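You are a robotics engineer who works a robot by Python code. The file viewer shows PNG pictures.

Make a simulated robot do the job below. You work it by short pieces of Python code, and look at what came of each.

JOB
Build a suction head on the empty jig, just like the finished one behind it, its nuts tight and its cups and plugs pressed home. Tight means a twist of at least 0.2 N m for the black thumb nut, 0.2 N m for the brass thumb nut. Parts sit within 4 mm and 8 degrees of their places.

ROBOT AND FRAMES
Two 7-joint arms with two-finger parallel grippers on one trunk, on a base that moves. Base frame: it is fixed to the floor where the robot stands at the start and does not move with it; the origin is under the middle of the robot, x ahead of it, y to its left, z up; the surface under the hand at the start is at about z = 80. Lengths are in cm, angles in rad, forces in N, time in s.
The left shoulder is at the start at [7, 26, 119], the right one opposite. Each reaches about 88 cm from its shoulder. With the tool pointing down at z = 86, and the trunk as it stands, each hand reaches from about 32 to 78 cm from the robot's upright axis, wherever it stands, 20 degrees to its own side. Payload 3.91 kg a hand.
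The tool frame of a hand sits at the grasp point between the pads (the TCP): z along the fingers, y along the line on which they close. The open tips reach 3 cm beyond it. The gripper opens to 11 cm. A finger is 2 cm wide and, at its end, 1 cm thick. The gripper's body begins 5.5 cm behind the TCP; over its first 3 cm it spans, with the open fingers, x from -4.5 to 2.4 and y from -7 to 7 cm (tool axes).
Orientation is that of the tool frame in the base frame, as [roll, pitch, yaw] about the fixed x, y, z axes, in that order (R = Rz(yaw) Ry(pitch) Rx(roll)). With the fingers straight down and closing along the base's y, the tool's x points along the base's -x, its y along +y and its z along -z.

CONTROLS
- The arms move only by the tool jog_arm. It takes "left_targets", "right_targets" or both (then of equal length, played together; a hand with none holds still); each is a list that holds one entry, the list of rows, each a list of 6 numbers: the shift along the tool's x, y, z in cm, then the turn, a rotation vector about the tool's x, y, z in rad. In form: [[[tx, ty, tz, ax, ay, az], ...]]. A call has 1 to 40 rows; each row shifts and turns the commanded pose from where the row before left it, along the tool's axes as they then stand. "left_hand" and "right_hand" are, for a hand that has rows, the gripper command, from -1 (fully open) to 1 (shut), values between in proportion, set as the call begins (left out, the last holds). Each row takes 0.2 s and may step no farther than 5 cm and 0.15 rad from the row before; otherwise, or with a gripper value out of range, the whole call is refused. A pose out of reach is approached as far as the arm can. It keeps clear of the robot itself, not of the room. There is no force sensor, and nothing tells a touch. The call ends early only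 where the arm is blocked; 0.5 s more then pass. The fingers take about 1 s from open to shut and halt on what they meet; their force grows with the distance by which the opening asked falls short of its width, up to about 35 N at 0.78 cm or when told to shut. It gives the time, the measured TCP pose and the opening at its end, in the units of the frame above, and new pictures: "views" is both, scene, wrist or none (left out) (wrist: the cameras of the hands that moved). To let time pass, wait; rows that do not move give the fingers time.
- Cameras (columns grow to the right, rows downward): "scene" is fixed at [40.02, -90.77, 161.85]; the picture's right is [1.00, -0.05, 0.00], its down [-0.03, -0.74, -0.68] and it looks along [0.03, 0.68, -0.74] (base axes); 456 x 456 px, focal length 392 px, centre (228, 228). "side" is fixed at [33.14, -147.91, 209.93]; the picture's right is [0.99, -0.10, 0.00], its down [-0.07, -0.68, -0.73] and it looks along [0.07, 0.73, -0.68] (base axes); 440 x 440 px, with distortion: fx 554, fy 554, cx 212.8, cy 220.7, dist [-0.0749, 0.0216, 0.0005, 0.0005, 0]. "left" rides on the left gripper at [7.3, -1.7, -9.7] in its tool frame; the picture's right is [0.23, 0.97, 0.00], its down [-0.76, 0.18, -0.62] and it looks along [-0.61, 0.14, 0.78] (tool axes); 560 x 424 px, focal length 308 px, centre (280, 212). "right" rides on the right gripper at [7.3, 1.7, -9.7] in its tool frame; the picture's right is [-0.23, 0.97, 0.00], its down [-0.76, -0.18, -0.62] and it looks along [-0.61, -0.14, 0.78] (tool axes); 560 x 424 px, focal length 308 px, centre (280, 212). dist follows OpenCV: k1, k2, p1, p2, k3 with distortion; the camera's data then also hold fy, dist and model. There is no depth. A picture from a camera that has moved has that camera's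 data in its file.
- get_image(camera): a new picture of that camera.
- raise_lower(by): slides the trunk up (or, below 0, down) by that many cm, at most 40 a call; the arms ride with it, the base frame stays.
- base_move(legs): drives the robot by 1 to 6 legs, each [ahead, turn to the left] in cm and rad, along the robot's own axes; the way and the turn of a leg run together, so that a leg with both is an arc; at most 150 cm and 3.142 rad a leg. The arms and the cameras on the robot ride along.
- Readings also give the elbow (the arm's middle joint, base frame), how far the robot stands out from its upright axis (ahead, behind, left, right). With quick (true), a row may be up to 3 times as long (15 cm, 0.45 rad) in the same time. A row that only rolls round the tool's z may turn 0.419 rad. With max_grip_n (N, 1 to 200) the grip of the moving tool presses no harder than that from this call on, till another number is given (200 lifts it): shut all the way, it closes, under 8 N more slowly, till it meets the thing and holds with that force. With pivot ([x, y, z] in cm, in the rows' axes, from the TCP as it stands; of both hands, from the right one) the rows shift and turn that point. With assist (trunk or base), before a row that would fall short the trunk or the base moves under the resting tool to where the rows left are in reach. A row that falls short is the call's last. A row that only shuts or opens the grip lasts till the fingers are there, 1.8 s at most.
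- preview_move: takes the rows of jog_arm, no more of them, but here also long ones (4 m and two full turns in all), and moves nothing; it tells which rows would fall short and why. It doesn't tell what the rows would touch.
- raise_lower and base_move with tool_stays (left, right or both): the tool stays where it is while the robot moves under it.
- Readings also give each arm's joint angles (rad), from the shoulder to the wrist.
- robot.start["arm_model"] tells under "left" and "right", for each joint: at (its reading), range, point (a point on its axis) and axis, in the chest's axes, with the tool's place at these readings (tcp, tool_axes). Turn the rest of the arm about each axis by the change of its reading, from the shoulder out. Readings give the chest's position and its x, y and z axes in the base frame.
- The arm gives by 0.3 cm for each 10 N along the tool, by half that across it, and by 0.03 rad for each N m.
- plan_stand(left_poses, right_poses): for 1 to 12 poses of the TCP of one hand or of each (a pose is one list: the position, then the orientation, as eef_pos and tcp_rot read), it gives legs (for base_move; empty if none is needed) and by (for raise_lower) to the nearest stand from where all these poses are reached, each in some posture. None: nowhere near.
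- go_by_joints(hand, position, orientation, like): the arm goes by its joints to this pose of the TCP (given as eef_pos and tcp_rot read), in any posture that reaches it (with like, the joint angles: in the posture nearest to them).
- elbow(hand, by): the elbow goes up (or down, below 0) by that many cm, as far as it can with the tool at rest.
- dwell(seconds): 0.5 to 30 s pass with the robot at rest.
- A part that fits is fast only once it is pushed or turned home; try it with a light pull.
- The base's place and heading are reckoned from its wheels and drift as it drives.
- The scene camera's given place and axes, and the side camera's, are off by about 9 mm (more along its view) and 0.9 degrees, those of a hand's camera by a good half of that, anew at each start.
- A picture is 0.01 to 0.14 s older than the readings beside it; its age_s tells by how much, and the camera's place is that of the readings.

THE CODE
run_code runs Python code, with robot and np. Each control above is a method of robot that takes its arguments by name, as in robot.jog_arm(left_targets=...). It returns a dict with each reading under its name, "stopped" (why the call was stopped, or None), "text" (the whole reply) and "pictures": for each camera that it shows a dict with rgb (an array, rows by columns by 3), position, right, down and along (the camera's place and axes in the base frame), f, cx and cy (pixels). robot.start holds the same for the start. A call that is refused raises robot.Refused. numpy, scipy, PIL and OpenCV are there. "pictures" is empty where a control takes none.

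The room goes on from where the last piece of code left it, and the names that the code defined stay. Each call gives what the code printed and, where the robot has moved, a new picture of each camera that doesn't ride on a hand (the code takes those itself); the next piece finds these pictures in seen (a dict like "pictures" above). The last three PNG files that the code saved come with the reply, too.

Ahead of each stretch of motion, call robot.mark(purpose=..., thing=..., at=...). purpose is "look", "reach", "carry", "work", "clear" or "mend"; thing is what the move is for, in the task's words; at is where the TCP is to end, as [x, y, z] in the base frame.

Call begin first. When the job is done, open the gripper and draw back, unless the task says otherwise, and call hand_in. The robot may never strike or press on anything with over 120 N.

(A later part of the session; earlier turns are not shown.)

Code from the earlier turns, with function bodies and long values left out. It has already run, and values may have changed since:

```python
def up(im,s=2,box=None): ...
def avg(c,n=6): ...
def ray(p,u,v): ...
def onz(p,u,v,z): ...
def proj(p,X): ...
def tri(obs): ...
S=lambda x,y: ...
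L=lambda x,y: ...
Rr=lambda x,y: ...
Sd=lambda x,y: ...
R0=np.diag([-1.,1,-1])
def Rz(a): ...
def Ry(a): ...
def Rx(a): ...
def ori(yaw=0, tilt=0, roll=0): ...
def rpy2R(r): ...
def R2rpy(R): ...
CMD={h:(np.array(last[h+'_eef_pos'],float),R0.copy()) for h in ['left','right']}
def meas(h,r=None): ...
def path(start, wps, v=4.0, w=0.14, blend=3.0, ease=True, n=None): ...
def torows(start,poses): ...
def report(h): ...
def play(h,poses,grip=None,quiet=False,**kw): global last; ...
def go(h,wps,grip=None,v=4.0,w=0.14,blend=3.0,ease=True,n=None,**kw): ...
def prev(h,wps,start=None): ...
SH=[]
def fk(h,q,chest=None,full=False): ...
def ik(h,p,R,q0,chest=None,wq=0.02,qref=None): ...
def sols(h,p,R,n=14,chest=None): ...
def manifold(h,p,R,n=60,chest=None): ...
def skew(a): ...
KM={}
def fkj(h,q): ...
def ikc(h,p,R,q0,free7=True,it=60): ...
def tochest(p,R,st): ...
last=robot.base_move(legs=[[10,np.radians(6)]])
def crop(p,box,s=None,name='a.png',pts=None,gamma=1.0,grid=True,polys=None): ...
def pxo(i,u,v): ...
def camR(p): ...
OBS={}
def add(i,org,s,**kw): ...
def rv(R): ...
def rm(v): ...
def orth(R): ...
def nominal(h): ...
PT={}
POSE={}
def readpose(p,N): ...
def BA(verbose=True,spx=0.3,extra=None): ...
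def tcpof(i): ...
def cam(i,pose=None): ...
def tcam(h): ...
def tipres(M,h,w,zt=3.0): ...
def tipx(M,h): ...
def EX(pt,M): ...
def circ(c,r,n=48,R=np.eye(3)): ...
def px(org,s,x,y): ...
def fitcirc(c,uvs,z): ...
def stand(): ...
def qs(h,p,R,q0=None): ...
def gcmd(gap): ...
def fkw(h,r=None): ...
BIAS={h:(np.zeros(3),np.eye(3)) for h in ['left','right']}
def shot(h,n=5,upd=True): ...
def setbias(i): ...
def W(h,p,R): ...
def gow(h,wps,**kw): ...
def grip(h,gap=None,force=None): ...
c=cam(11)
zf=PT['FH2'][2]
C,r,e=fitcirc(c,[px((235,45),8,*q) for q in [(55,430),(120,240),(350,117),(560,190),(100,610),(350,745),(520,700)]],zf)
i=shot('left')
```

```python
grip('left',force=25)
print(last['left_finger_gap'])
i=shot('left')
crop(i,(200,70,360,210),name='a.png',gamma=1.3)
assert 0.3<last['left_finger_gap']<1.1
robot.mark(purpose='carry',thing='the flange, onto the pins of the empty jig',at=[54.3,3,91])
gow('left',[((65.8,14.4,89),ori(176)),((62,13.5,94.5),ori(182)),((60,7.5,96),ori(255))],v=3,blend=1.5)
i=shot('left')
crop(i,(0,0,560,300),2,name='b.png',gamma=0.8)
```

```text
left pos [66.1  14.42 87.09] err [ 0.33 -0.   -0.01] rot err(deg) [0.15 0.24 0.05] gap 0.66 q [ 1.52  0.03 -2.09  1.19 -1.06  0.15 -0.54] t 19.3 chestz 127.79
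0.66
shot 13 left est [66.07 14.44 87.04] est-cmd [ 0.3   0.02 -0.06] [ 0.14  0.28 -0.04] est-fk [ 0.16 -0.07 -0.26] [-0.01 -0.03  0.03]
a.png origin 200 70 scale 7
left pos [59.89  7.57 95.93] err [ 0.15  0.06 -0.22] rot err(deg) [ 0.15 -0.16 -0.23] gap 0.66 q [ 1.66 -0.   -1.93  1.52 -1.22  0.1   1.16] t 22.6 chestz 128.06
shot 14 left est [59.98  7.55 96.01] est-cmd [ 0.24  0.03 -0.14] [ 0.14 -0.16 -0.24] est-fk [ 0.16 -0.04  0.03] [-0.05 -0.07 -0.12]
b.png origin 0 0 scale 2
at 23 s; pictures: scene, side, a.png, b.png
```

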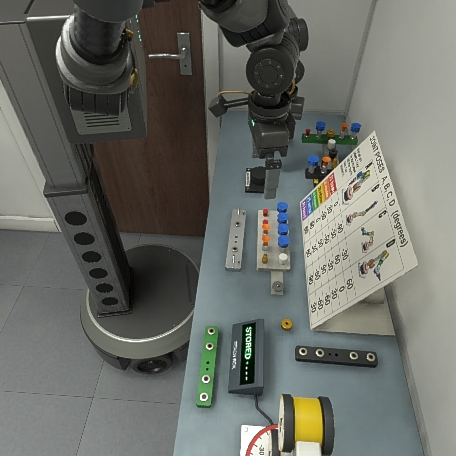

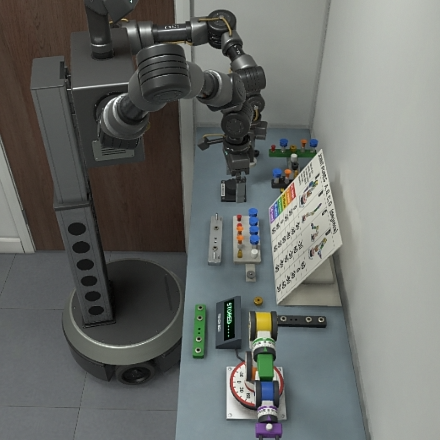

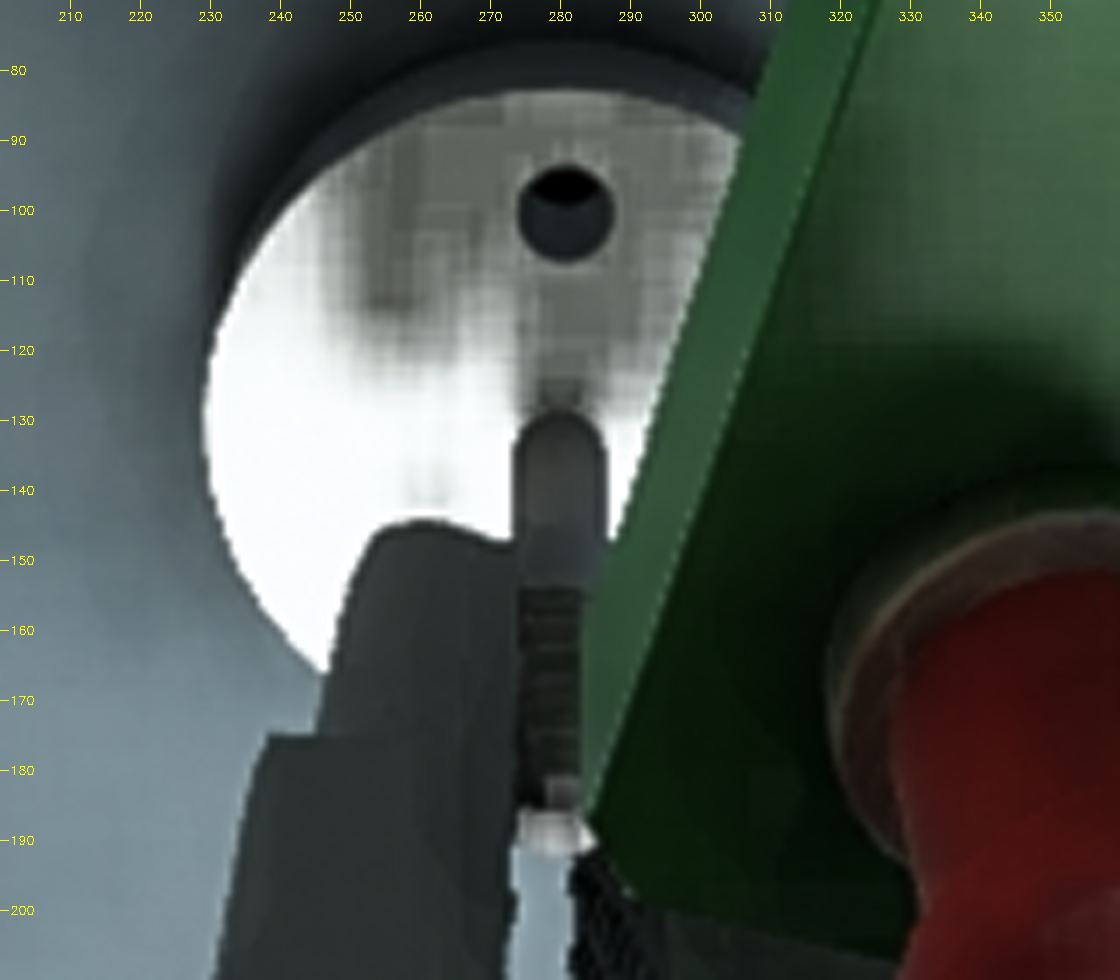

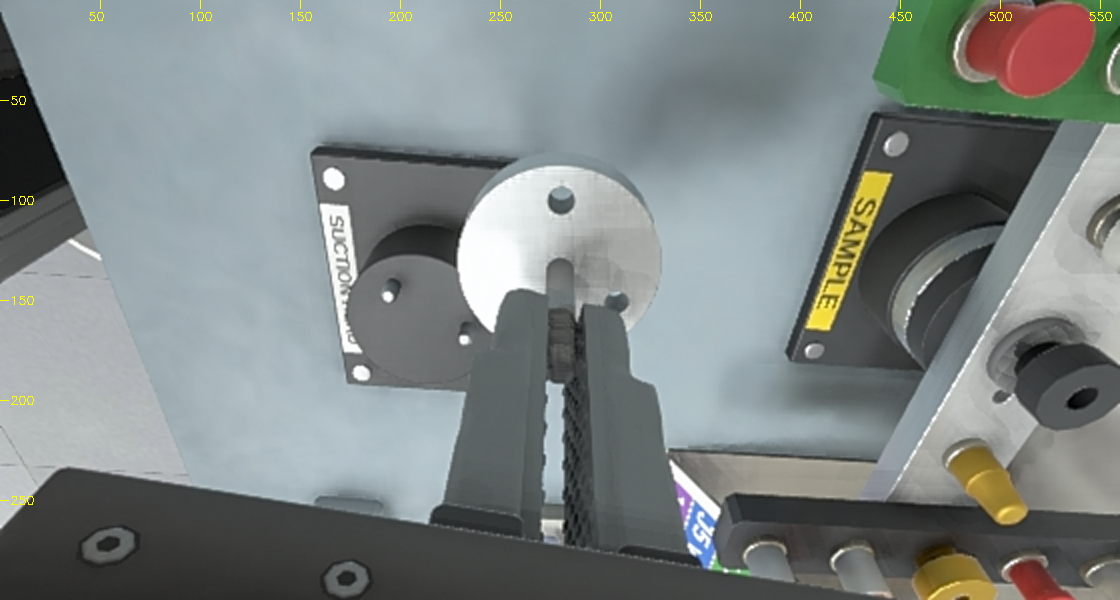

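```python
crop(14,(150,68,262,200),name='a.png',gamma=0.8)
crop(14,(222,70,338,195),name='b.png')
crop(14,(355,0,560,300),name='c.png',gamma=0.8)
```

```text
a.png origin 150 68 scale 7
b.png origin 222 70 scale 8
c.png origin 355 0 scale 3
at 23 s; pictures: a.png, b.png, c.png
```

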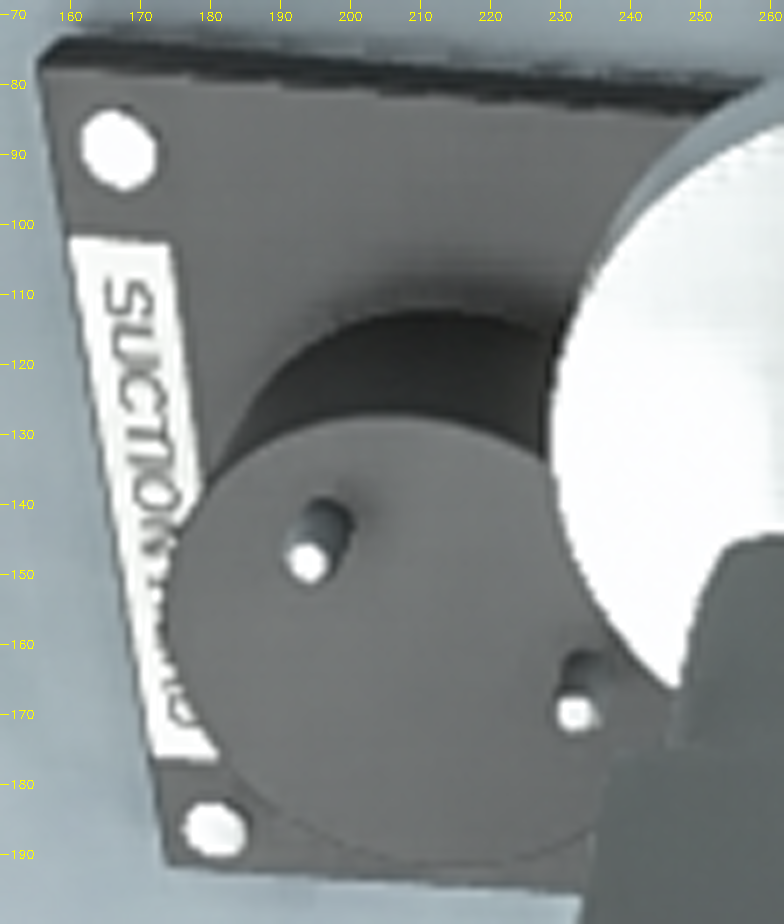

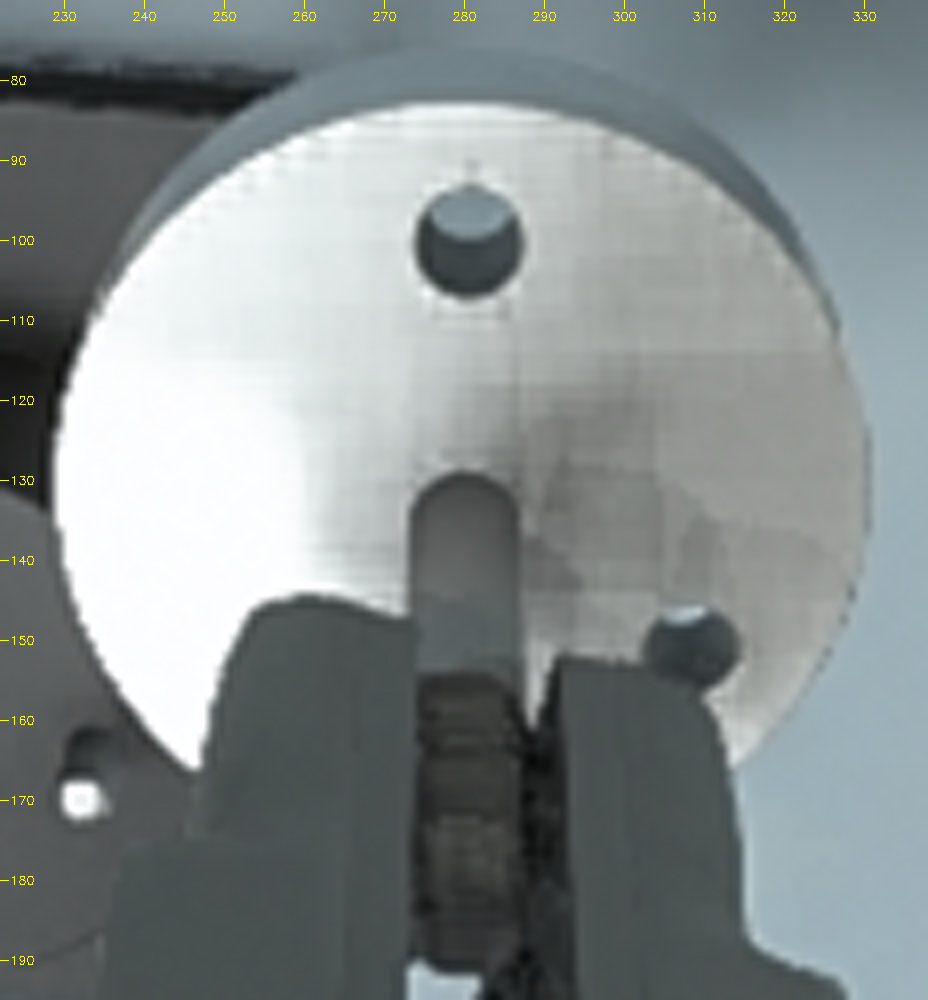

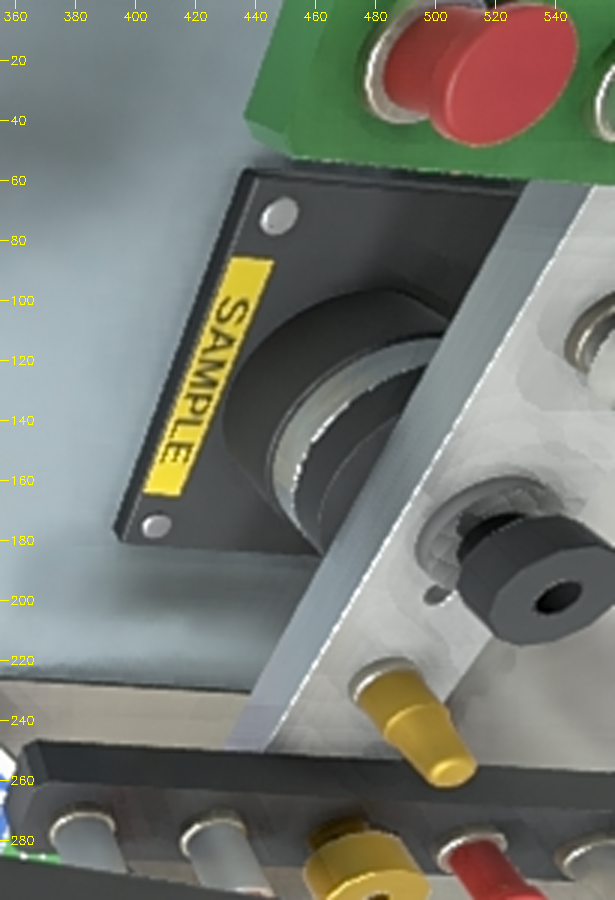

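```python
add(14,(150,68),7,J2=(118,150),J1=(215,829),P2=(307,563),P1=(575,712))
add(14,(355,0),3,S2=(279,215),S1=(156,525),SK=(558,596),SH_=(437,596),SR=(511,75))
BA(extra=EX,verbose=['P1','P2','J1','J2','J3','J4','SK','SH_','S1','S2'])
def boss(z):
    return [fitcirc(cam(6),[px((180,0),6,*q) for q in [(275,10),(310,140),(400,240),(540,287),(700,230),(775,120),(793,10)]],z),
     fitcirc(cam(14),[px((150,68),7,*q) for q in [(163,610),(205,488),(290,428),(390,411),(540,452),(260,805),(440,866),(585,833)]],z)]
for z in [83.8,84,84.2]: print(z,boss(z))
def tooln(i,u,v,z):
    return onz(tcam(SH[i]['cam']),u,v,z)
zt=tcpof(13)[0][2]-PT['FH2'][2]; print('flange top below TCP',zt)
for z in [zt,zt+.1]:
    print(fitcirc(tcam('left'),[px((222,70),8,*q) for q in [(53,490),(130,245),(300,128),(465,101),(680,160),(830,325),(871,490),(820,665),(735,765),(190,765),(90,640)]],z))
    h2=tooln(14,*px((222,70),8,469,240),z);h1=tooln(14,*px((222,70),8,693,648),z);print(h1,h2,np.linalg.norm(h1-h2))
print(np.linalg.norm(PT['P1']-PT['P2']))
```

```text
left dpos [ 0.06  0.01 -0.17] +- [0.03 0.03 0.03] drot [-0.16  0.2  -0.48] +- [0.07 0.07 0.08]
right dpos [0.69 0.21 0.14] +- [0.08 0.09 0.06] drot [ 0.13 -0.01  0.02] +- [0.34 0.32 0.15]
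scene dpos [-0. -0. -0.] +- [0.8 0.8 0.8] drot [-0. -0. -0.] +- [0.69 0.69 0.69]
side dpos [ 0. -0.  0.] +- [0.8 0.8 0.8] drot [0. 0. 0.] +- [0.69 0.69 0.69]
odo [-0.11 -0.06] 0.27456423460202856
rms px 0.12879156495768385
J1 [50.24 -1.37 81.  ] +- [0.05 0.05 0.08]
J2 [51.22  7.76 81.  ] +- [0.04 0.04 0.07]
J3 [57.42 -2.09 81.06] +- [0.05 0.05 0.07]
J4 [58.37  7.05 81.07] +- [0.04 0.04 0.07]
P1 [56.2   2.66 84.87] +- [0.04 0.04 0.07]
P2 [53.54  4.58 84.88] +- [0.04 0.04 0.07]
S1 [71.92 -0.64 81.  ] +- [0.04 0.05 0.07]
S2 [72.87  8.51 81.01] +- [0.04 0.04 0.07]
SH_ [75.65  1.77 88.22] +- [0.06 0.05 0.07]
SK [75.97  3.56 90.69] +- [0.07 0.05 0.07]
83.8 [(array([54.43,  2.9 , 83.8 ]), np.float64(2.9504789583976088), np.float64(0.040250971563631666)), (array([54.31,  2.81, 83.8 ]), np.float64(2.983969164721653), np.float64(0.0699358966137047))]
84 [(array([54.37,  2.89, 84.  ]), np.float64(2.926083810874211), np.float64(0.03991816851518992)), (array([54.36,  2.92, 84.  ]), np.float64(2.9569405212017212), np.float64(0.06930242075840587))]
84.2 [(array([54.31,  2.89, 84.2 ]), np.float64(2.9016886633500203), np.float64(0.03958536546734548)), (array([54.41,  3.03, 84.2 ]), np.float64(2.9299118776818918), np.float64(0.0686689449031821))]
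flange top below TCP 5.919753672062072
(array([ 0.29, -0.02,  5.92]), np.float64(2.7777267590800188), np.float64(0.039287417179016515))
[-0.26  1.81  5.92] [ 2.15 -0.42  5.92] 3.2822516461180142
(array([ 0.24, -0.01,  6.02]), np.float64(2.795311188422564), np.float64(0.03953612659911476))
[-0.31  1.83  6.02] [ 2.12 -0.41  6.02] 3.303029975724031
3.2818278831449184
at 23 s; pictures: none, as the robot has not moved
```

```python
def align(tp,wp,yaw_near):
    # hand pose (xy,yaw), fingers down, that puts tool points tp over world points wp
    a=np.array([(R0@np.array(t,float))[:2] for t in tp]); b=np.array([np.array(w)[:2] for w in wp])
    A=a-a.mean(0);B=b-b.mean(0)
    th=np.degrees(np.arctan2((A[:,0]*B[:,1]-A[:,1]*B[:,0]).sum(),(A*B).sum())); th+=360*round((yaw_near-th)/360)
    return b.mean(0)-Rz(th)[:2,:2]@a.mean(0),th
h2=tooln(14,*px((222,70),8,469,240),5.92);h1=tooln(14,*px((222,70),8,693,648),5.92)
xy,th=align([h1,h2],[PT['P1'],PT['P2']],280); print(xy,th)
setbias(14)
gow('left',[((55.2,3.7,94.5),ori(th-3)),((*xy,92.4),ori(th))],v=2.5,blend=1.5)
i=shot('left')
c=cam(i)
crop(i,(180,40,400,240),pts=proj(c,[PT[k] for k in ['J1','J2','J3','J4','P1','P2']]),gamma=0.8)
```

```text
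[54.38  2.55] 281.36568850353837
left pos [54.42  2.53 92.32] err [ 0.27  0.04 -0.24] rot err(deg) [0.07 0.15 0.35] gap 0.66 q [ 1.57 -0.1  -1.9   1.59 -1.24 -0.    1.79] t 24.2 chestz 127.77
shot 15 left est [54.44  2.52 92.39] est-cmd [ 0.29  0.03 -0.17] [0.08 0.14 0.27] est-fk [ 0.1   0.04 -0.38] [0.09 0.14 0.15]
a.png origin 180 40 scale 5
at 24 s; pictures: scene, side, a.png
```

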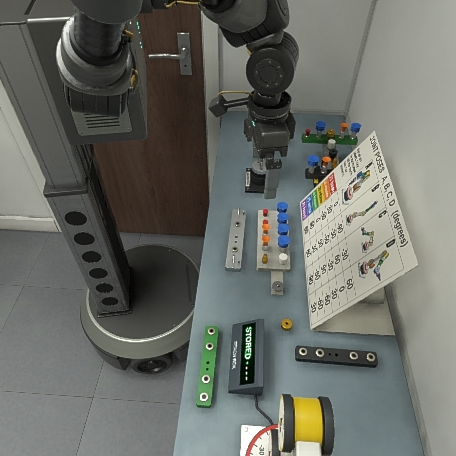

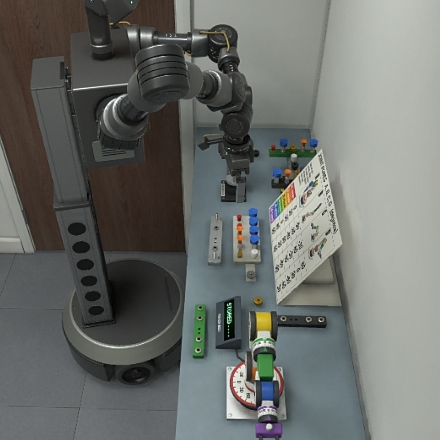

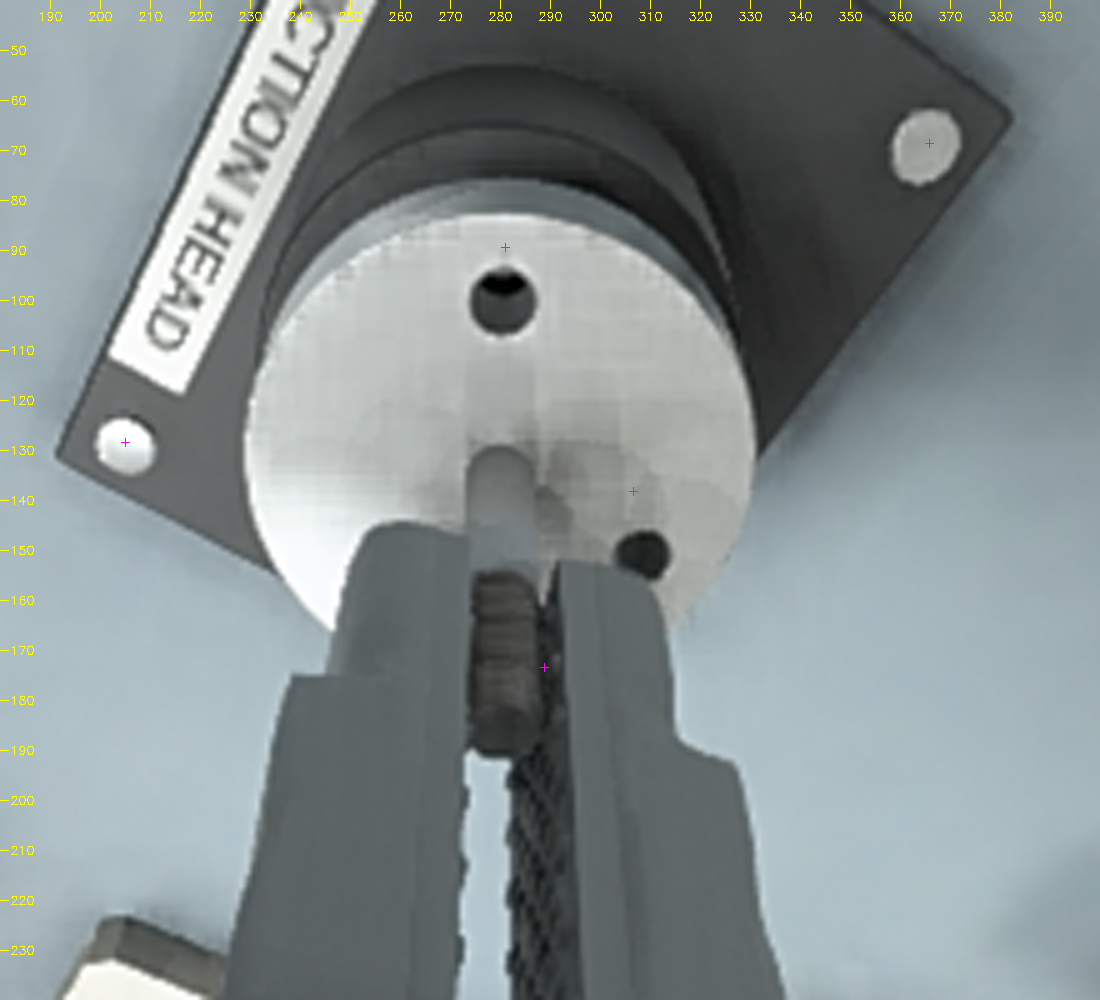

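```python
add(15,(180,40),5,J1=(127,446),J4=(926,147))
BA(extra=EX,verbose=False)
xy,th=align([h1,h2],[PT['P1'],PT['P2']],280); print(xy,th,POSE[15][0])
setbias(15)
robot.mark(purpose='carry',thing='the flange, onto the pins of the empty jig',at=[*xy,90.9])
gow('left',[((*xy,92.1),ori(th)),((*xy,90.9),ori(th))],v=0.5,blend=0.1)
i=shot('left')
c=cam(i)
crop(i,(180,40,400,240),pts=proj(c,[PT[k] for k in ['J1','J2','J3','J4','P1','P2']]),gamma=0.8)
```

```text
left dpos [ 0.06  0.   -0.16] +- [0.03 0.03 0.03] drot [-0.15  0.22 -0.51] +- [0.07 0.07 0.08]
right dpos [0.69 0.21 0.14] +- [0.08 0.09 0.06] drot [ 0.13 -0.01  0.02] +- [0.34 0.32 0.15]
scene dpos [-0. -0.  0.] +- [0.8 0.8 0.8] drot [ 0. -0. -0.] +- [0.69 0.69 0.69]
side dpos [-0.  0. -0.] +- [0.8 0.8 0.8] drot [-0.  0. -0.] +- [0.69 0.69 0.69]
odo [-0.1  -0.09] 0.282939703290142
rms px 0.1281245421512014
[54.38  2.54] 281.39533116723806 [54.43  2.56 92.39]
left pos [54.39  2.47 91.05] err [ 0.28 -0.   -0.01] rot err(deg) [ 0.08 -0.13  0.12] gap 0.66 q [ 1.54 -0.11 -1.94  1.57 -1.21 -0.03  1.77] t 25.4 chestz 128.14
shot 16 left est [54.4   2.5  91.04] est-cmd [ 0.3   0.03 -0.02] [ 0.03 -0.09  0.15] est-fk [0.14 0.02 0.17] [ 0.04 -0.03 -0.02]
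a.png origin 180 40 scale 5
at 25 s; pictures: scene, side, a.png
```

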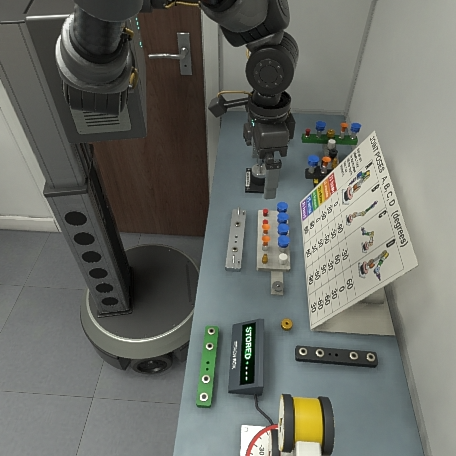

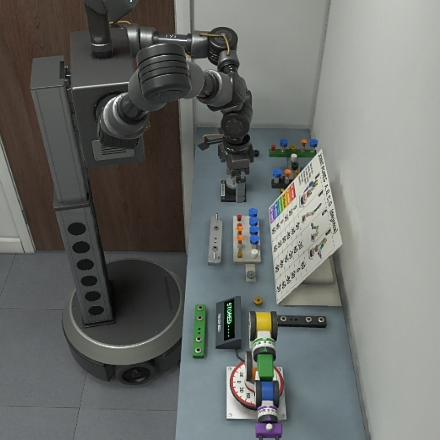

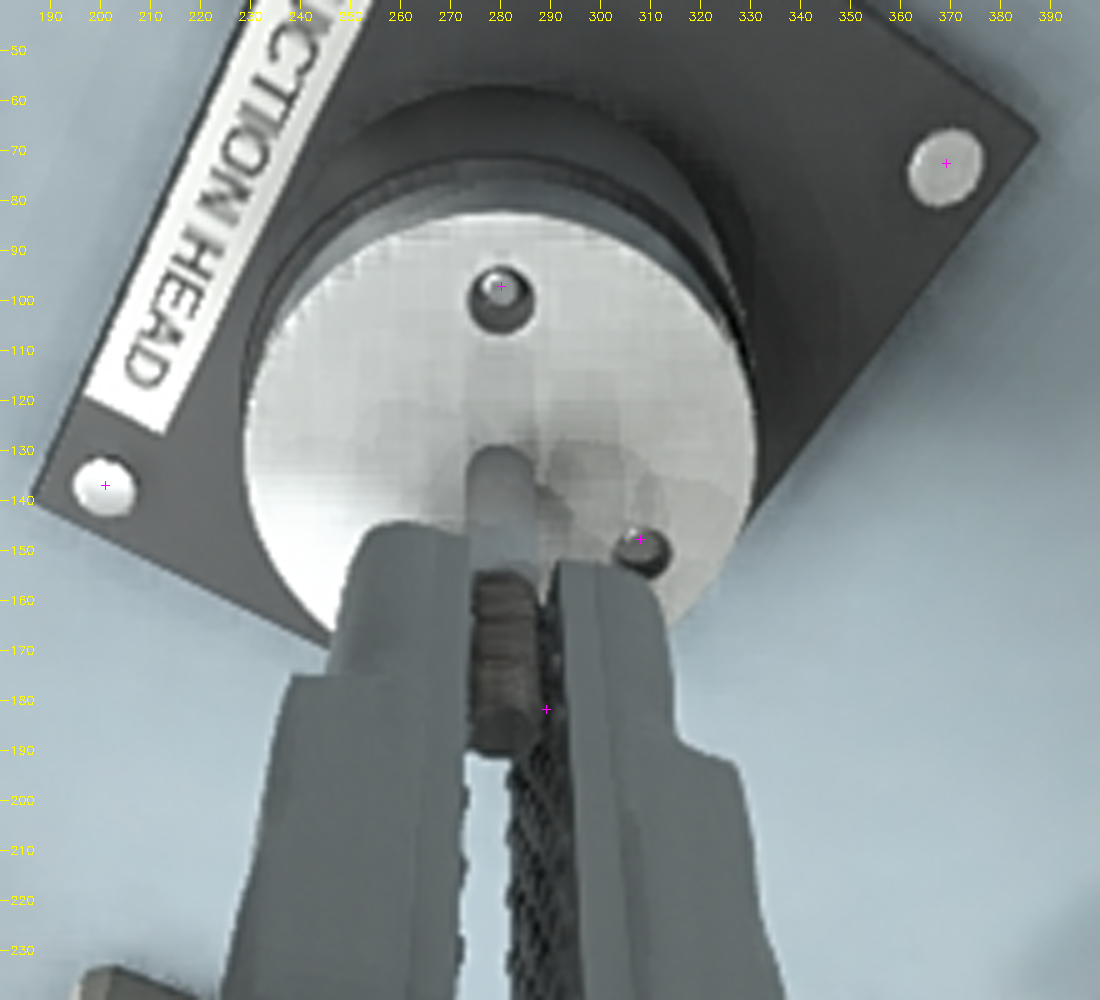

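```python
add(16,(180,40),5,J1=(105,486),J4=(945,167))
p,R=CMD['left']
go('left',[(p+[0,0,-0.25],R)],v=0.5)
robot.mark(purpose='clear',thing='the flange on the jig',at=[54.4,2.5,97])
grip('left',gap=3.0)
i=shot('left')
crop(i,(180,40,400,240),name='a.png',gamma=0.8)
robot.mark(purpose='reach',thing='the black spacer disc',at=[57.5,31.3,83.3])
gow('left',[((54.4,2.8,98),ori(th)),((57.3,29,95),ori(298)),((57.5,31.3,90),ori(300))],grip=gcmd(7.6),blend=3.5)
i=shot('left')
crop(i,(150,20,420,260),name='b.png',gamma=0.8,pts=proj(cam(i),[PT['D0'],PT['D1']]))
```

```text
left pos [54.38  2.47 91.05] err [ 0.27 -0.    0.24] rot err(deg) [ 0.1  -0.24  0.12] gap 0.66 q [ 1.54 -0.11 -1.94  1.57 -1.21 -0.03  1.77] t 25.9 chestz 128.15
left pos [54.39  2.61 90.76] err [ 0.28  0.14 -0.05] rot err(deg) [-0.01 -0.26  0.12] gap 2.96 q [ 1.54 -0.11 -1.94  1.57 -1.2  -0.04  1.77] t 26.7 chestz 128.13
shot 17 left est [54.39  2.53 90.77] est-cmd [ 0.28  0.06 -0.05] [-0.02 -0.2   0.18] est-fk [0.15 0.08 0.17] [ 0.08 -0.03  0.01]
a.png origin 180 40 scale 5
STOPPED stopped in row 9 (left hand): the arm was blocked; the commanded pose is now the measured one
time_s: 28.9
left_eef_pos: [56.43, 20.44, 96.12]
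left_tcp_rot: [3.141, 0.0, 1.958]
left_finger_gap: 7.61
left_joint angles: [1.705, 0.337, -1.993, 1.855, -1.173, 0.017, 1.775]
left_elbow: [49.23, 40.82, 131.8]
right_eef_pos: [49.5, -34.43, 116.83]
right_tcp_rot: [3.141, 0.001, -3.033]
right_finger_gap: 10.99
right_joint angles: [-0.25, 2.447, 0.199, 2.375, -0.815, 0.445, 2.761]
right_elbow: [32.27, -46.99, 155.81]
left joints allow a turn about the tool's z of: [4.887, -1.222]
trunk travel left (down, up): [-79.2, 14.8]
robot x, y, heading: [9.73, 0.6, 0.11]
stands out: [54.6, 28.4, 42.7, 58.0]
chest position: [9.93, 0.34, 128.25]
chest axes: [[0.994, 0.1094, -0.0003], [-0.1094, 0.994, 0.0016], [0.0005, -0.0016, 1.0]]
stopped in row 9 (left hand): the arm was blocked; the commanded pose is now the measured one
left pos [56.43 20.44 96.12] err [ -0.8  -10.79   5.96] rot err(deg) [ 0.11  0.11 -7.54] gap 7.61 q [ 1.71  0.34 -1.99  1.85 -1.17  0.02  1.77] t 28.9 chestz 128.25
Traceback (most recent call last):
  File "code35", line 10, in <module>
    gow('left',[((54.4,2.8,98),ori(th)),((57.3,29,95),ori(298)),((57.5,31.3,90),ori(300))],grip=gcmd(7.6),blend=3.5)
    ~~~^^^^^^^^^^^^^^^^^^^^^^^^^^^^^^^^^^^^^^^^^^^^^^^^^^^^^^^^^^^^^^^^^^^^^^^^^^^^^^^^^^^^^^^^^^^^^^^^^^^^^^^^^^^^^
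  File "code23", line 19, in gow
    def gow(h,wps,**kw): return go(h,[W(h,p,R) for p,R in wps],**kw)
                                ~~^^^^^^^^^^^^^^^^^^^^^^^^^^^^^^^^^^
  File "code4", line 66, in go
    return play(h,path(CMD[h],wps,v,w,blend,ease,n),grip,**kw)
  File "code4", line 62, in play
    print('STOPPED',last['stopped']); print(last['text']); report(h); CMD[h]=meas(h); raise RuntimeError('stopped')
                                                                                      ^^^^^^^^^^^^^^^^^^^^^^^^^^^^^
RuntimeError: stopped
at 29 s; pictures: scene, side, a.png
```

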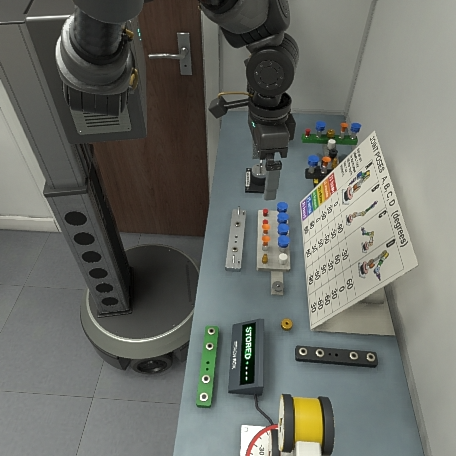

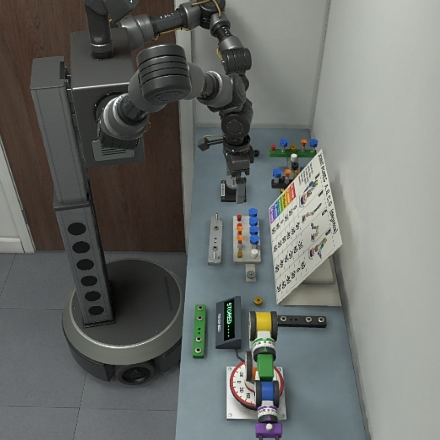

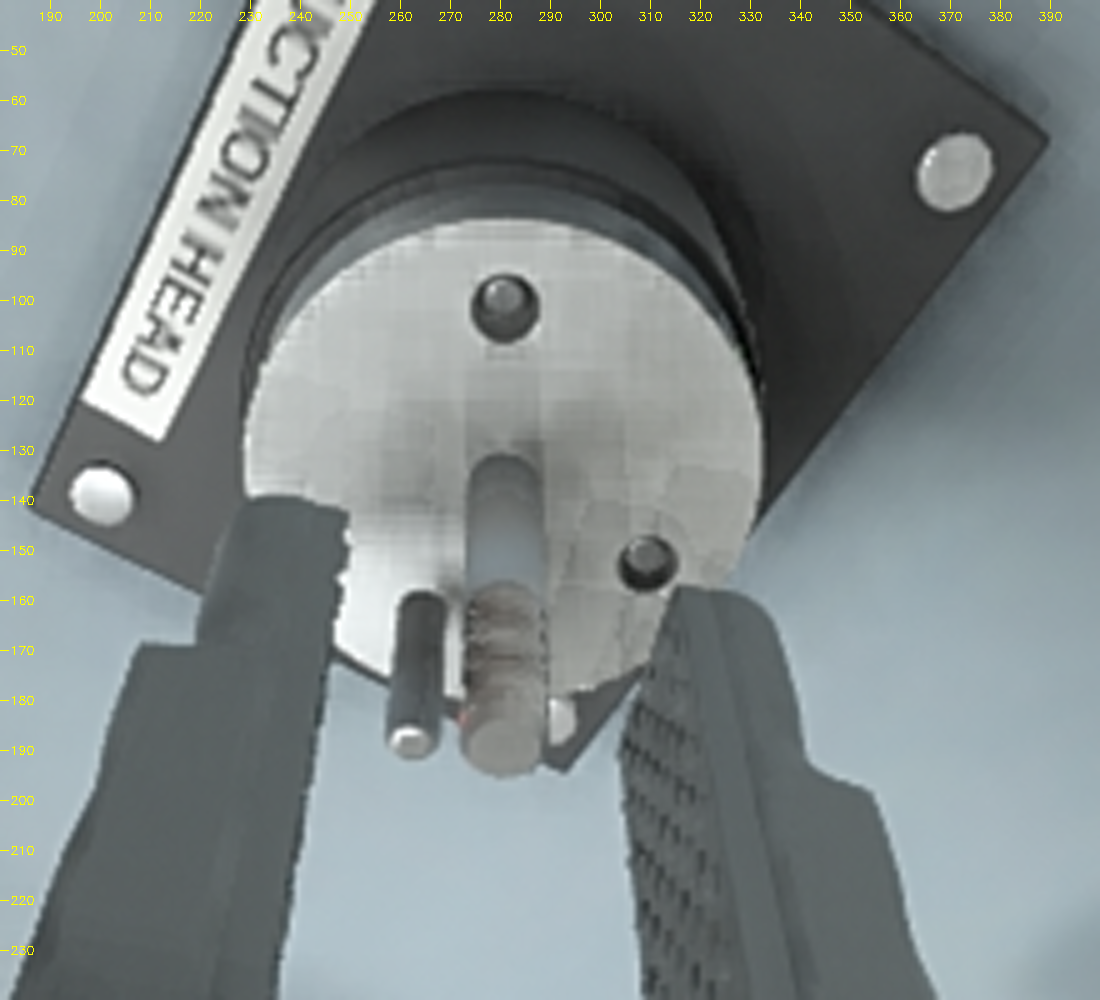

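```python
add(17,(180,40),5,J1=(102,495),J4=(955,171),GT=(503,748),GD=(409,739))
def elb(h,q,z=None):
    _,_,_,Pt=fkj(h,q); return Pt@Rz(6.29).T+[9.72,0.58,z or last['chest position'][2]]
def mani(h,p,R,z=None,n=50,free7=True):
    st=(9.72,0.58,6.29,z or last['chest position'][2]); pc,Rc=tochest(p,R,st); rg=KM[h]['rg'].copy(); rs=np.random.RandomState(1); out=[]
    if free7: rg[6]=[-3.14,3.14]
    for i in range(n):
        q=rs.uniform(rg[:,0],rg[:,1])
        for k in range(60):
            a,Q,J,_=fkj(h,q); e=np.r_[pc-a,30*rv(Rc@Q.T)]
            dq=J.T@np.linalg.solve(J@J.T+2*np.eye(6),e); dq*=min(1,0.4/max(np.abs(dq).max(),1e-9)); q=q+dq
            if free7: q[6]=(q[6]+np.pi)%(2*np.pi)-np.pi
            q=np.clip(q,rg[:,0],rg[:,1])
        if np.linalg.norm(e)<0.1 and not any(np.abs(q-o)[:6].max()<0.15 for o in out): out.append(q)
    out.sort(key=lambda q:q[2])
    for q in out: print('  ',q,'elbow',elb(h,q,st[3])[3],'m %.2f'%np.minimum(q-rg[:,0],rg[:,1]-q)[:6].min())
    return out
for p,R in [((56.4,20.4,96),ori(292)),((57.5,31.3,83.3),ori(0)),((59.7,22.35,84),ori(0)),((65.5,23.6,84),ori(0))]:
    print(p); mani('left',p,R)
print([onz(cam(4),u/2,v/2,80.05) for u,v in [(935,255),(840,365),(678,545)]])
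print([onz(cam(2),u/2,v/2,80.05) for u,v in [(990,362),(885,470)]])
```

```text
(56.4, 20.4, 96)
   [ 2.    0.08 -2.57  1.9  -0.56  0.15  1.94] elbow [ 48.93  32.63 141.62] m 0.00
   [ 1.92  0.18 -2.4   1.89 -0.76  0.12  1.88] elbow [ 49.17  35.88 139.04] m 0.17
   [ 1.69  0.34 -1.98  1.85 -1.19  0.01  1.76] elbow [ 49.08  40.92 131.38] m 0.28
   [ 1.5   0.38 -1.67  1.81 -1.47 -0.09  1.7 ] elbow [ 48.57  42.23 125.43] m 0.00
(57.5, 31.3, 83.3)
   [ 1.66  0.33 -2.57  1.64 -0.6   0.03  2.74] elbow [ 48.8   41.93 129.06] m 0.00
   [ 1.6   0.41 -2.4   1.63 -0.76 -0.02  2.66] elbow [ 47.75  44.19 126.98] m 0.17
   [ 1.08  0.56 -1.36  1.5  -1.47 -0.41  2.33] elbow [ 41.57  48.06 112.88] m 0.00
   [ 0.34  0.14 -0.33  1.64  0.6  -2.   -0.4 ] elbow [28.69 33.35 93.88] m 0.01
   [ 0.3  -0.02  0.02  1.67 -0.06 -1.97 -0.06] elbow [27.98 28.05 93.05] m 0.03
   [ 1.66 -0.37  2.57  1.64  0.61  0.03 -2.92] elbow [ 50.91  19.19 129.02] m 0.00
(59.7, 22.35, 84)
   [ 1.68  0.11 -2.57  1.57 -0.59  0.1   2.93] elbow [ 51.2   33.65 129.62] m 0.00
   [ 1.33  0.34 -1.81  1.46 -1.23 -0.19  2.58] elbow [ 47.95  40.84 118.76] m 0.23
   [ 1.15  0.35 -1.45  1.4  -1.47 -0.38  2.47] elbow [ 46.02  40.98 113.61] m 0.00
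   [ 0.38 -0.02 -0.34  1.59  0.29 -1.97 -0.05] elbow [30.54 27.44 94.18] m 0.04
(65.5, 23.6, 84)
   [ 1.63  0.08 -2.57  1.31 -0.61  0.28  2.81] elbow [ 51.38  32.67 127.96] m 0.00
   [ 1.25  0.27 -1.58  1.1  -1.34 -0.23  2.27] elbow [ 48.19  38.14 116.43] m 0.13
   [ 1.15  0.26 -1.32  1.04 -1.47 -0.42  2.17] elbow [ 47.2   37.74 113.56] m 0.00
   [ 0.7  -0.   -0.71  1.07  1.41 -2.01 -0.92] elbow [ 40.14  28.04 100.93] m 0.00
   [ 0.55 -0.03 -0.38  1.31  0.57 -1.89 -0.31] elbow [36.05 27.27 97.49] m 0.12
   [ 0.53 -0.05 -0.3   1.34  0.36 -1.88 -0.17] elbow [35.48 26.75 97.09] m 0.13
   [ 0.64 -0.22  0.36  1.14 -1.26 -1.97  0.95] elbow [ 38.87  22.84 100.07] m 0.04
[array([44.11, 45.17, 80.05]), array([57.58, 44.28, 80.05]), array([89.85, 41.31, 80.05])]
[array([44.04, 45.12, 80.05]), array([57.99, 43.42, 80.05])]
at 29 s; pictures: none, as the robot has not moved
```

```python
robot.mark(purpose='mend',thing='the left elbow, away from the wall',at=[56.4,20.4,96.1])
last=robot.elbow(hand='left',by=7.5)
print(last['text'])
CMD['left']=meas('left'); BIAS['left']=(np.zeros(3),np.eye(3))
i=shot('left')
crop(i,(0,0,560,300),2,gamma=0.8)
R=ori(270,-30); tip=np.array([57.5,31.3,80.7])
for d in [3,9]:
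    p=tip-R[:,2]*3+[0,0,d-3]; print(p); mani('left',p,R,n=30)
```

```text
time_s: 30.1
left_eef_pos: [56.28, 20.59, 96.1]
left_tcp_rot: [3.139, 0.0, 1.958]
left_finger_gap: 7.61
left_joint angles: [1.916, 0.195, -2.375, 1.892, -0.782, 0.115, 1.88]
left_elbow: [49.25, 36.42, 138.7]
right_eef_pos: [49.42, -34.15, 116.87]
right_tcp_rot: [-3.14, 0.001, -3.033]
right_finger_gap: 10.99
right_joint angles: [-0.25, 2.447, 0.199, 2.375, -0.815, 0.445, 2.761]
right_elbow: [32.51, -46.99, 155.92]
trunk travel left (down, up): [-79.2, 14.8]
robot x, y, heading: [9.73, 0.6, 0.11]
stands out: [54.5, 28.4, 38.3, 57.7]
chest position: [9.86, 0.63, 128.14]
chest axes: [[0.994, 0.1095, -0.0001], [-0.1095, 0.994, -0.0001], [0.0001, 0.0001, 1.0]]
shot 18 left est [56.36 20.58 96.07] est-cmd [ 0.08 -0.01 -0.03] [-0.02 -0.01  0.05] est-fk [0.1  0.07 0.15] [ 0.05 -0.1   0.01]
a.png origin 0 0 scale 2
[57.5 29.8 83.3]
   [ 1.57 -0.03 -2.57  1.5  -1.1  -0.    1.44] elbow [ 51.67  28.49 125.68] m 0.00
   [ 1.4   0.14 -2.13  1.41 -1.47 -0.26  1.27] elbow [ 50.26  33.97 119.93] m 0.00
[57.5 29.8 89.3]
   [ 1.73 -0.03 -2.57  1.65 -1.09  0.06  1.49] elbow [ 51.59  28.65 131.65] m 0.00
   [ 1.56  0.14 -2.19  1.58 -1.47 -0.14  1.36] elbow [ 51.05  34.3  125.98] m 0.00
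at 30 s; pictures: scene, side, a.png
```

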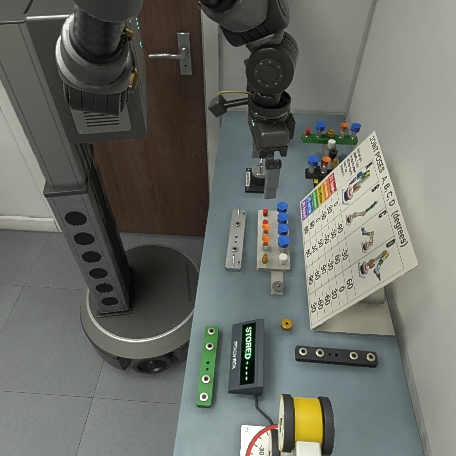

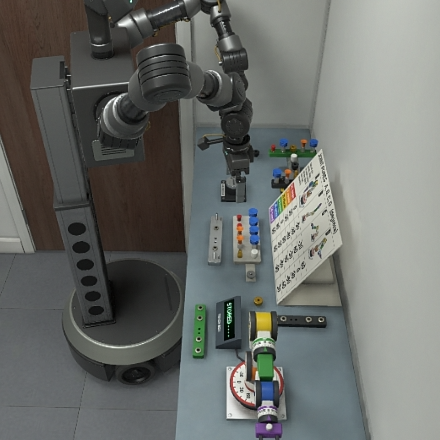

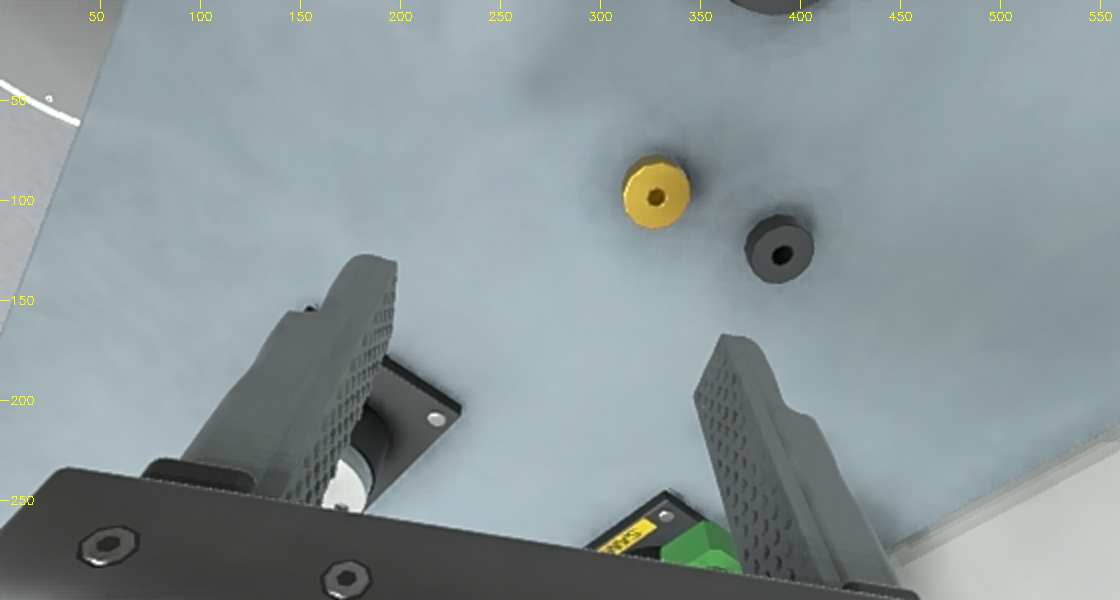

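```python
crop(18,(200,60,420,280),pts=proj(cam(18),[PT[k] for k in ['BN','KN','J4','S2']]))
def sim(h,poses,q=None,show=4):
    # follow poses with least joint motion from the present posture
    q=np.array(last[h+'_joint angles']) if q is None else q.copy(); rg=KM[h]['rg']; worst=9; ey=[]
    for n,(p,R) in enumerate(poses):
        pc,Rc=tochest(p,R,stand())
        for k in range(25):
            a,Q,J,_=fkj(h,q); e=np.r_[pc-a,30*rv(Rc@Q.T)]
            dq=J.T@np.linalg.solve(J@J.T+1*np.eye(6),e); q=np.clip(q+dq*min(1,0.2/max(np.abs(dq).max(),1e-9)),rg[:,0],rg[:,1])
        m=np.minimum(q-rg[:,0],rg[:,1]-q); el=elb(h,q)[3]; ey.append(el)
        if n%show==0 or n==len(poses)-1: print(n,p,'q',q,'elbow',el,'m %.2f j%d'%(m.min(),m.argmin()+1),'e %.2f'%np.linalg.norm(e))
    ey=np.array(ey); print('elbow y range',ey[:,1].min(),ey[:,1].max()); return q
R=ori(275,-24); tip=np.array([57.5,31.2,80.65]); g=tip-R[:,2]*3
R2=ori(197,-24); g2=np.array([54.4,2.9,85.55])-R2[:,2]*3
q=sim('left',path(CMD['left'],[(g+[0,-1,7],R),(g,R),(g+[0,-1,8],R),(g2+[0,3,8],R2),(g2,R2)]))
```

```text
a.png origin 200 60 scale 4
0 [56.42 21.47 95.5 ] q [ 1.91  0.18 -2.4   1.87 -0.8   0.12  1.84] elbow [ 49.32  35.69 138.58] m 0.17 j3 e 0.00
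4 [57.59 29.12 88.67] q [ 1.74  0.02 -2.57  1.64 -0.99  0.1   1.53] elbow [ 51.44  30.29 132.1 ] m 0.00 j3 e 0.00
8 [57.42 28.06 91.08] q [ 1.79  0.02 -2.51  1.7  -1.04  0.09  1.51] elbow [ 51.21  30.33 133.92] m 0.05 j3 e 0.00
12 [55.71 18.83 93.51] q [ 1.87 -0.16 -2.45  1.89 -1.02 -0.07  1.32] elbow [ 50.54  23.08 136.82] m 0.12 j3 e 0.00
16 [53.99  9.61 95.44] q [ 1.94 -0.32 -2.36  1.97 -0.97 -0.19  1.04] elbow [ 48.74  16.96 138.92] m 0.08 j2 e 0.00
20 [53.23  2.99 89.48] q [ 1.73 -0.4  -2.32  1.79 -1.04 -0.32  0.8 ] elbow [ 49.32  14.16 131.34] m 0.00 j2 e 0.12
21 [53.23  2.54 88.29] q [ 1.68 -0.4  -2.32  1.75 -1.07 -0.34  0.77] elbow [ 49.43  14.16 129.71] m 0.00 j2 e 0.07
elbow y range 14.132067035030019 35.69224388481992
at 30 s; pictures: a.png
```

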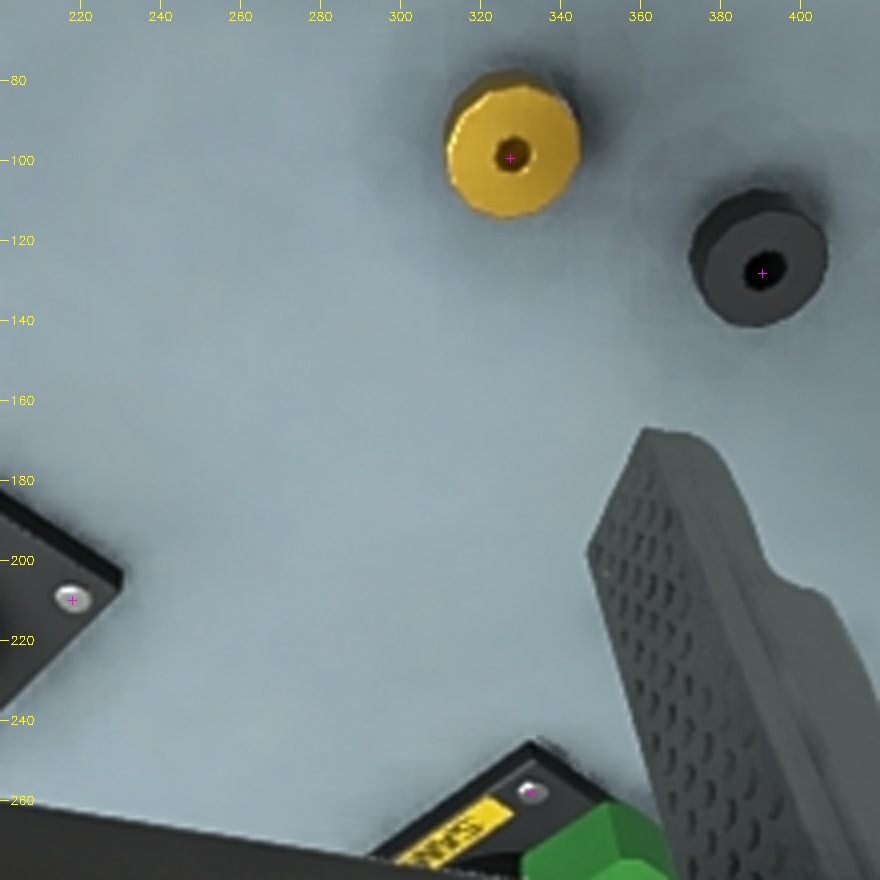

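```python
add(18,(200,60),4,BN=(512,154),KN=(765,270),J4=(72,598),S2=(532,792))
setbias(18)
Rg=ori(272,-22); tip=np.array([57.5,31.1,80.62]); g=tip-Rg[:,2]*3
robot.mark(purpose='reach',thing='the black spacer disc',at=list(g))
gow('left',[(g+[0,-1,5.5],Rg)],v=3)
print(last['left_elbow'])
i=shot('left')
crop(i,(170,40,390,260),gamma=0.8,pts=proj(cam(i),[PT['D0'],PT['D1']]))
```

```text
left pos [57.54 29.05 88.93] err [ 0.08  0.06 -0.  ] rot err(deg) [ 0.04  0.13 -0.17] gap 7.61 q [ 1.67  0.15 -2.34  1.65 -1.19 -0.03  1.4 ] t 31.8 chestz 128.21
[51.14, 34.95, 129.85]
shot 19 left est [57.53 29.01 88.93] est-cmd [ 0.07  0.02 -0.01] [ 0.06  0.11 -0.19] est-fk [0.07 0.01 0.19] [-0.02  0.08  0.07]
a.png origin 170 40 scale 4
at 32 s; pictures: scene, side, a.png
```

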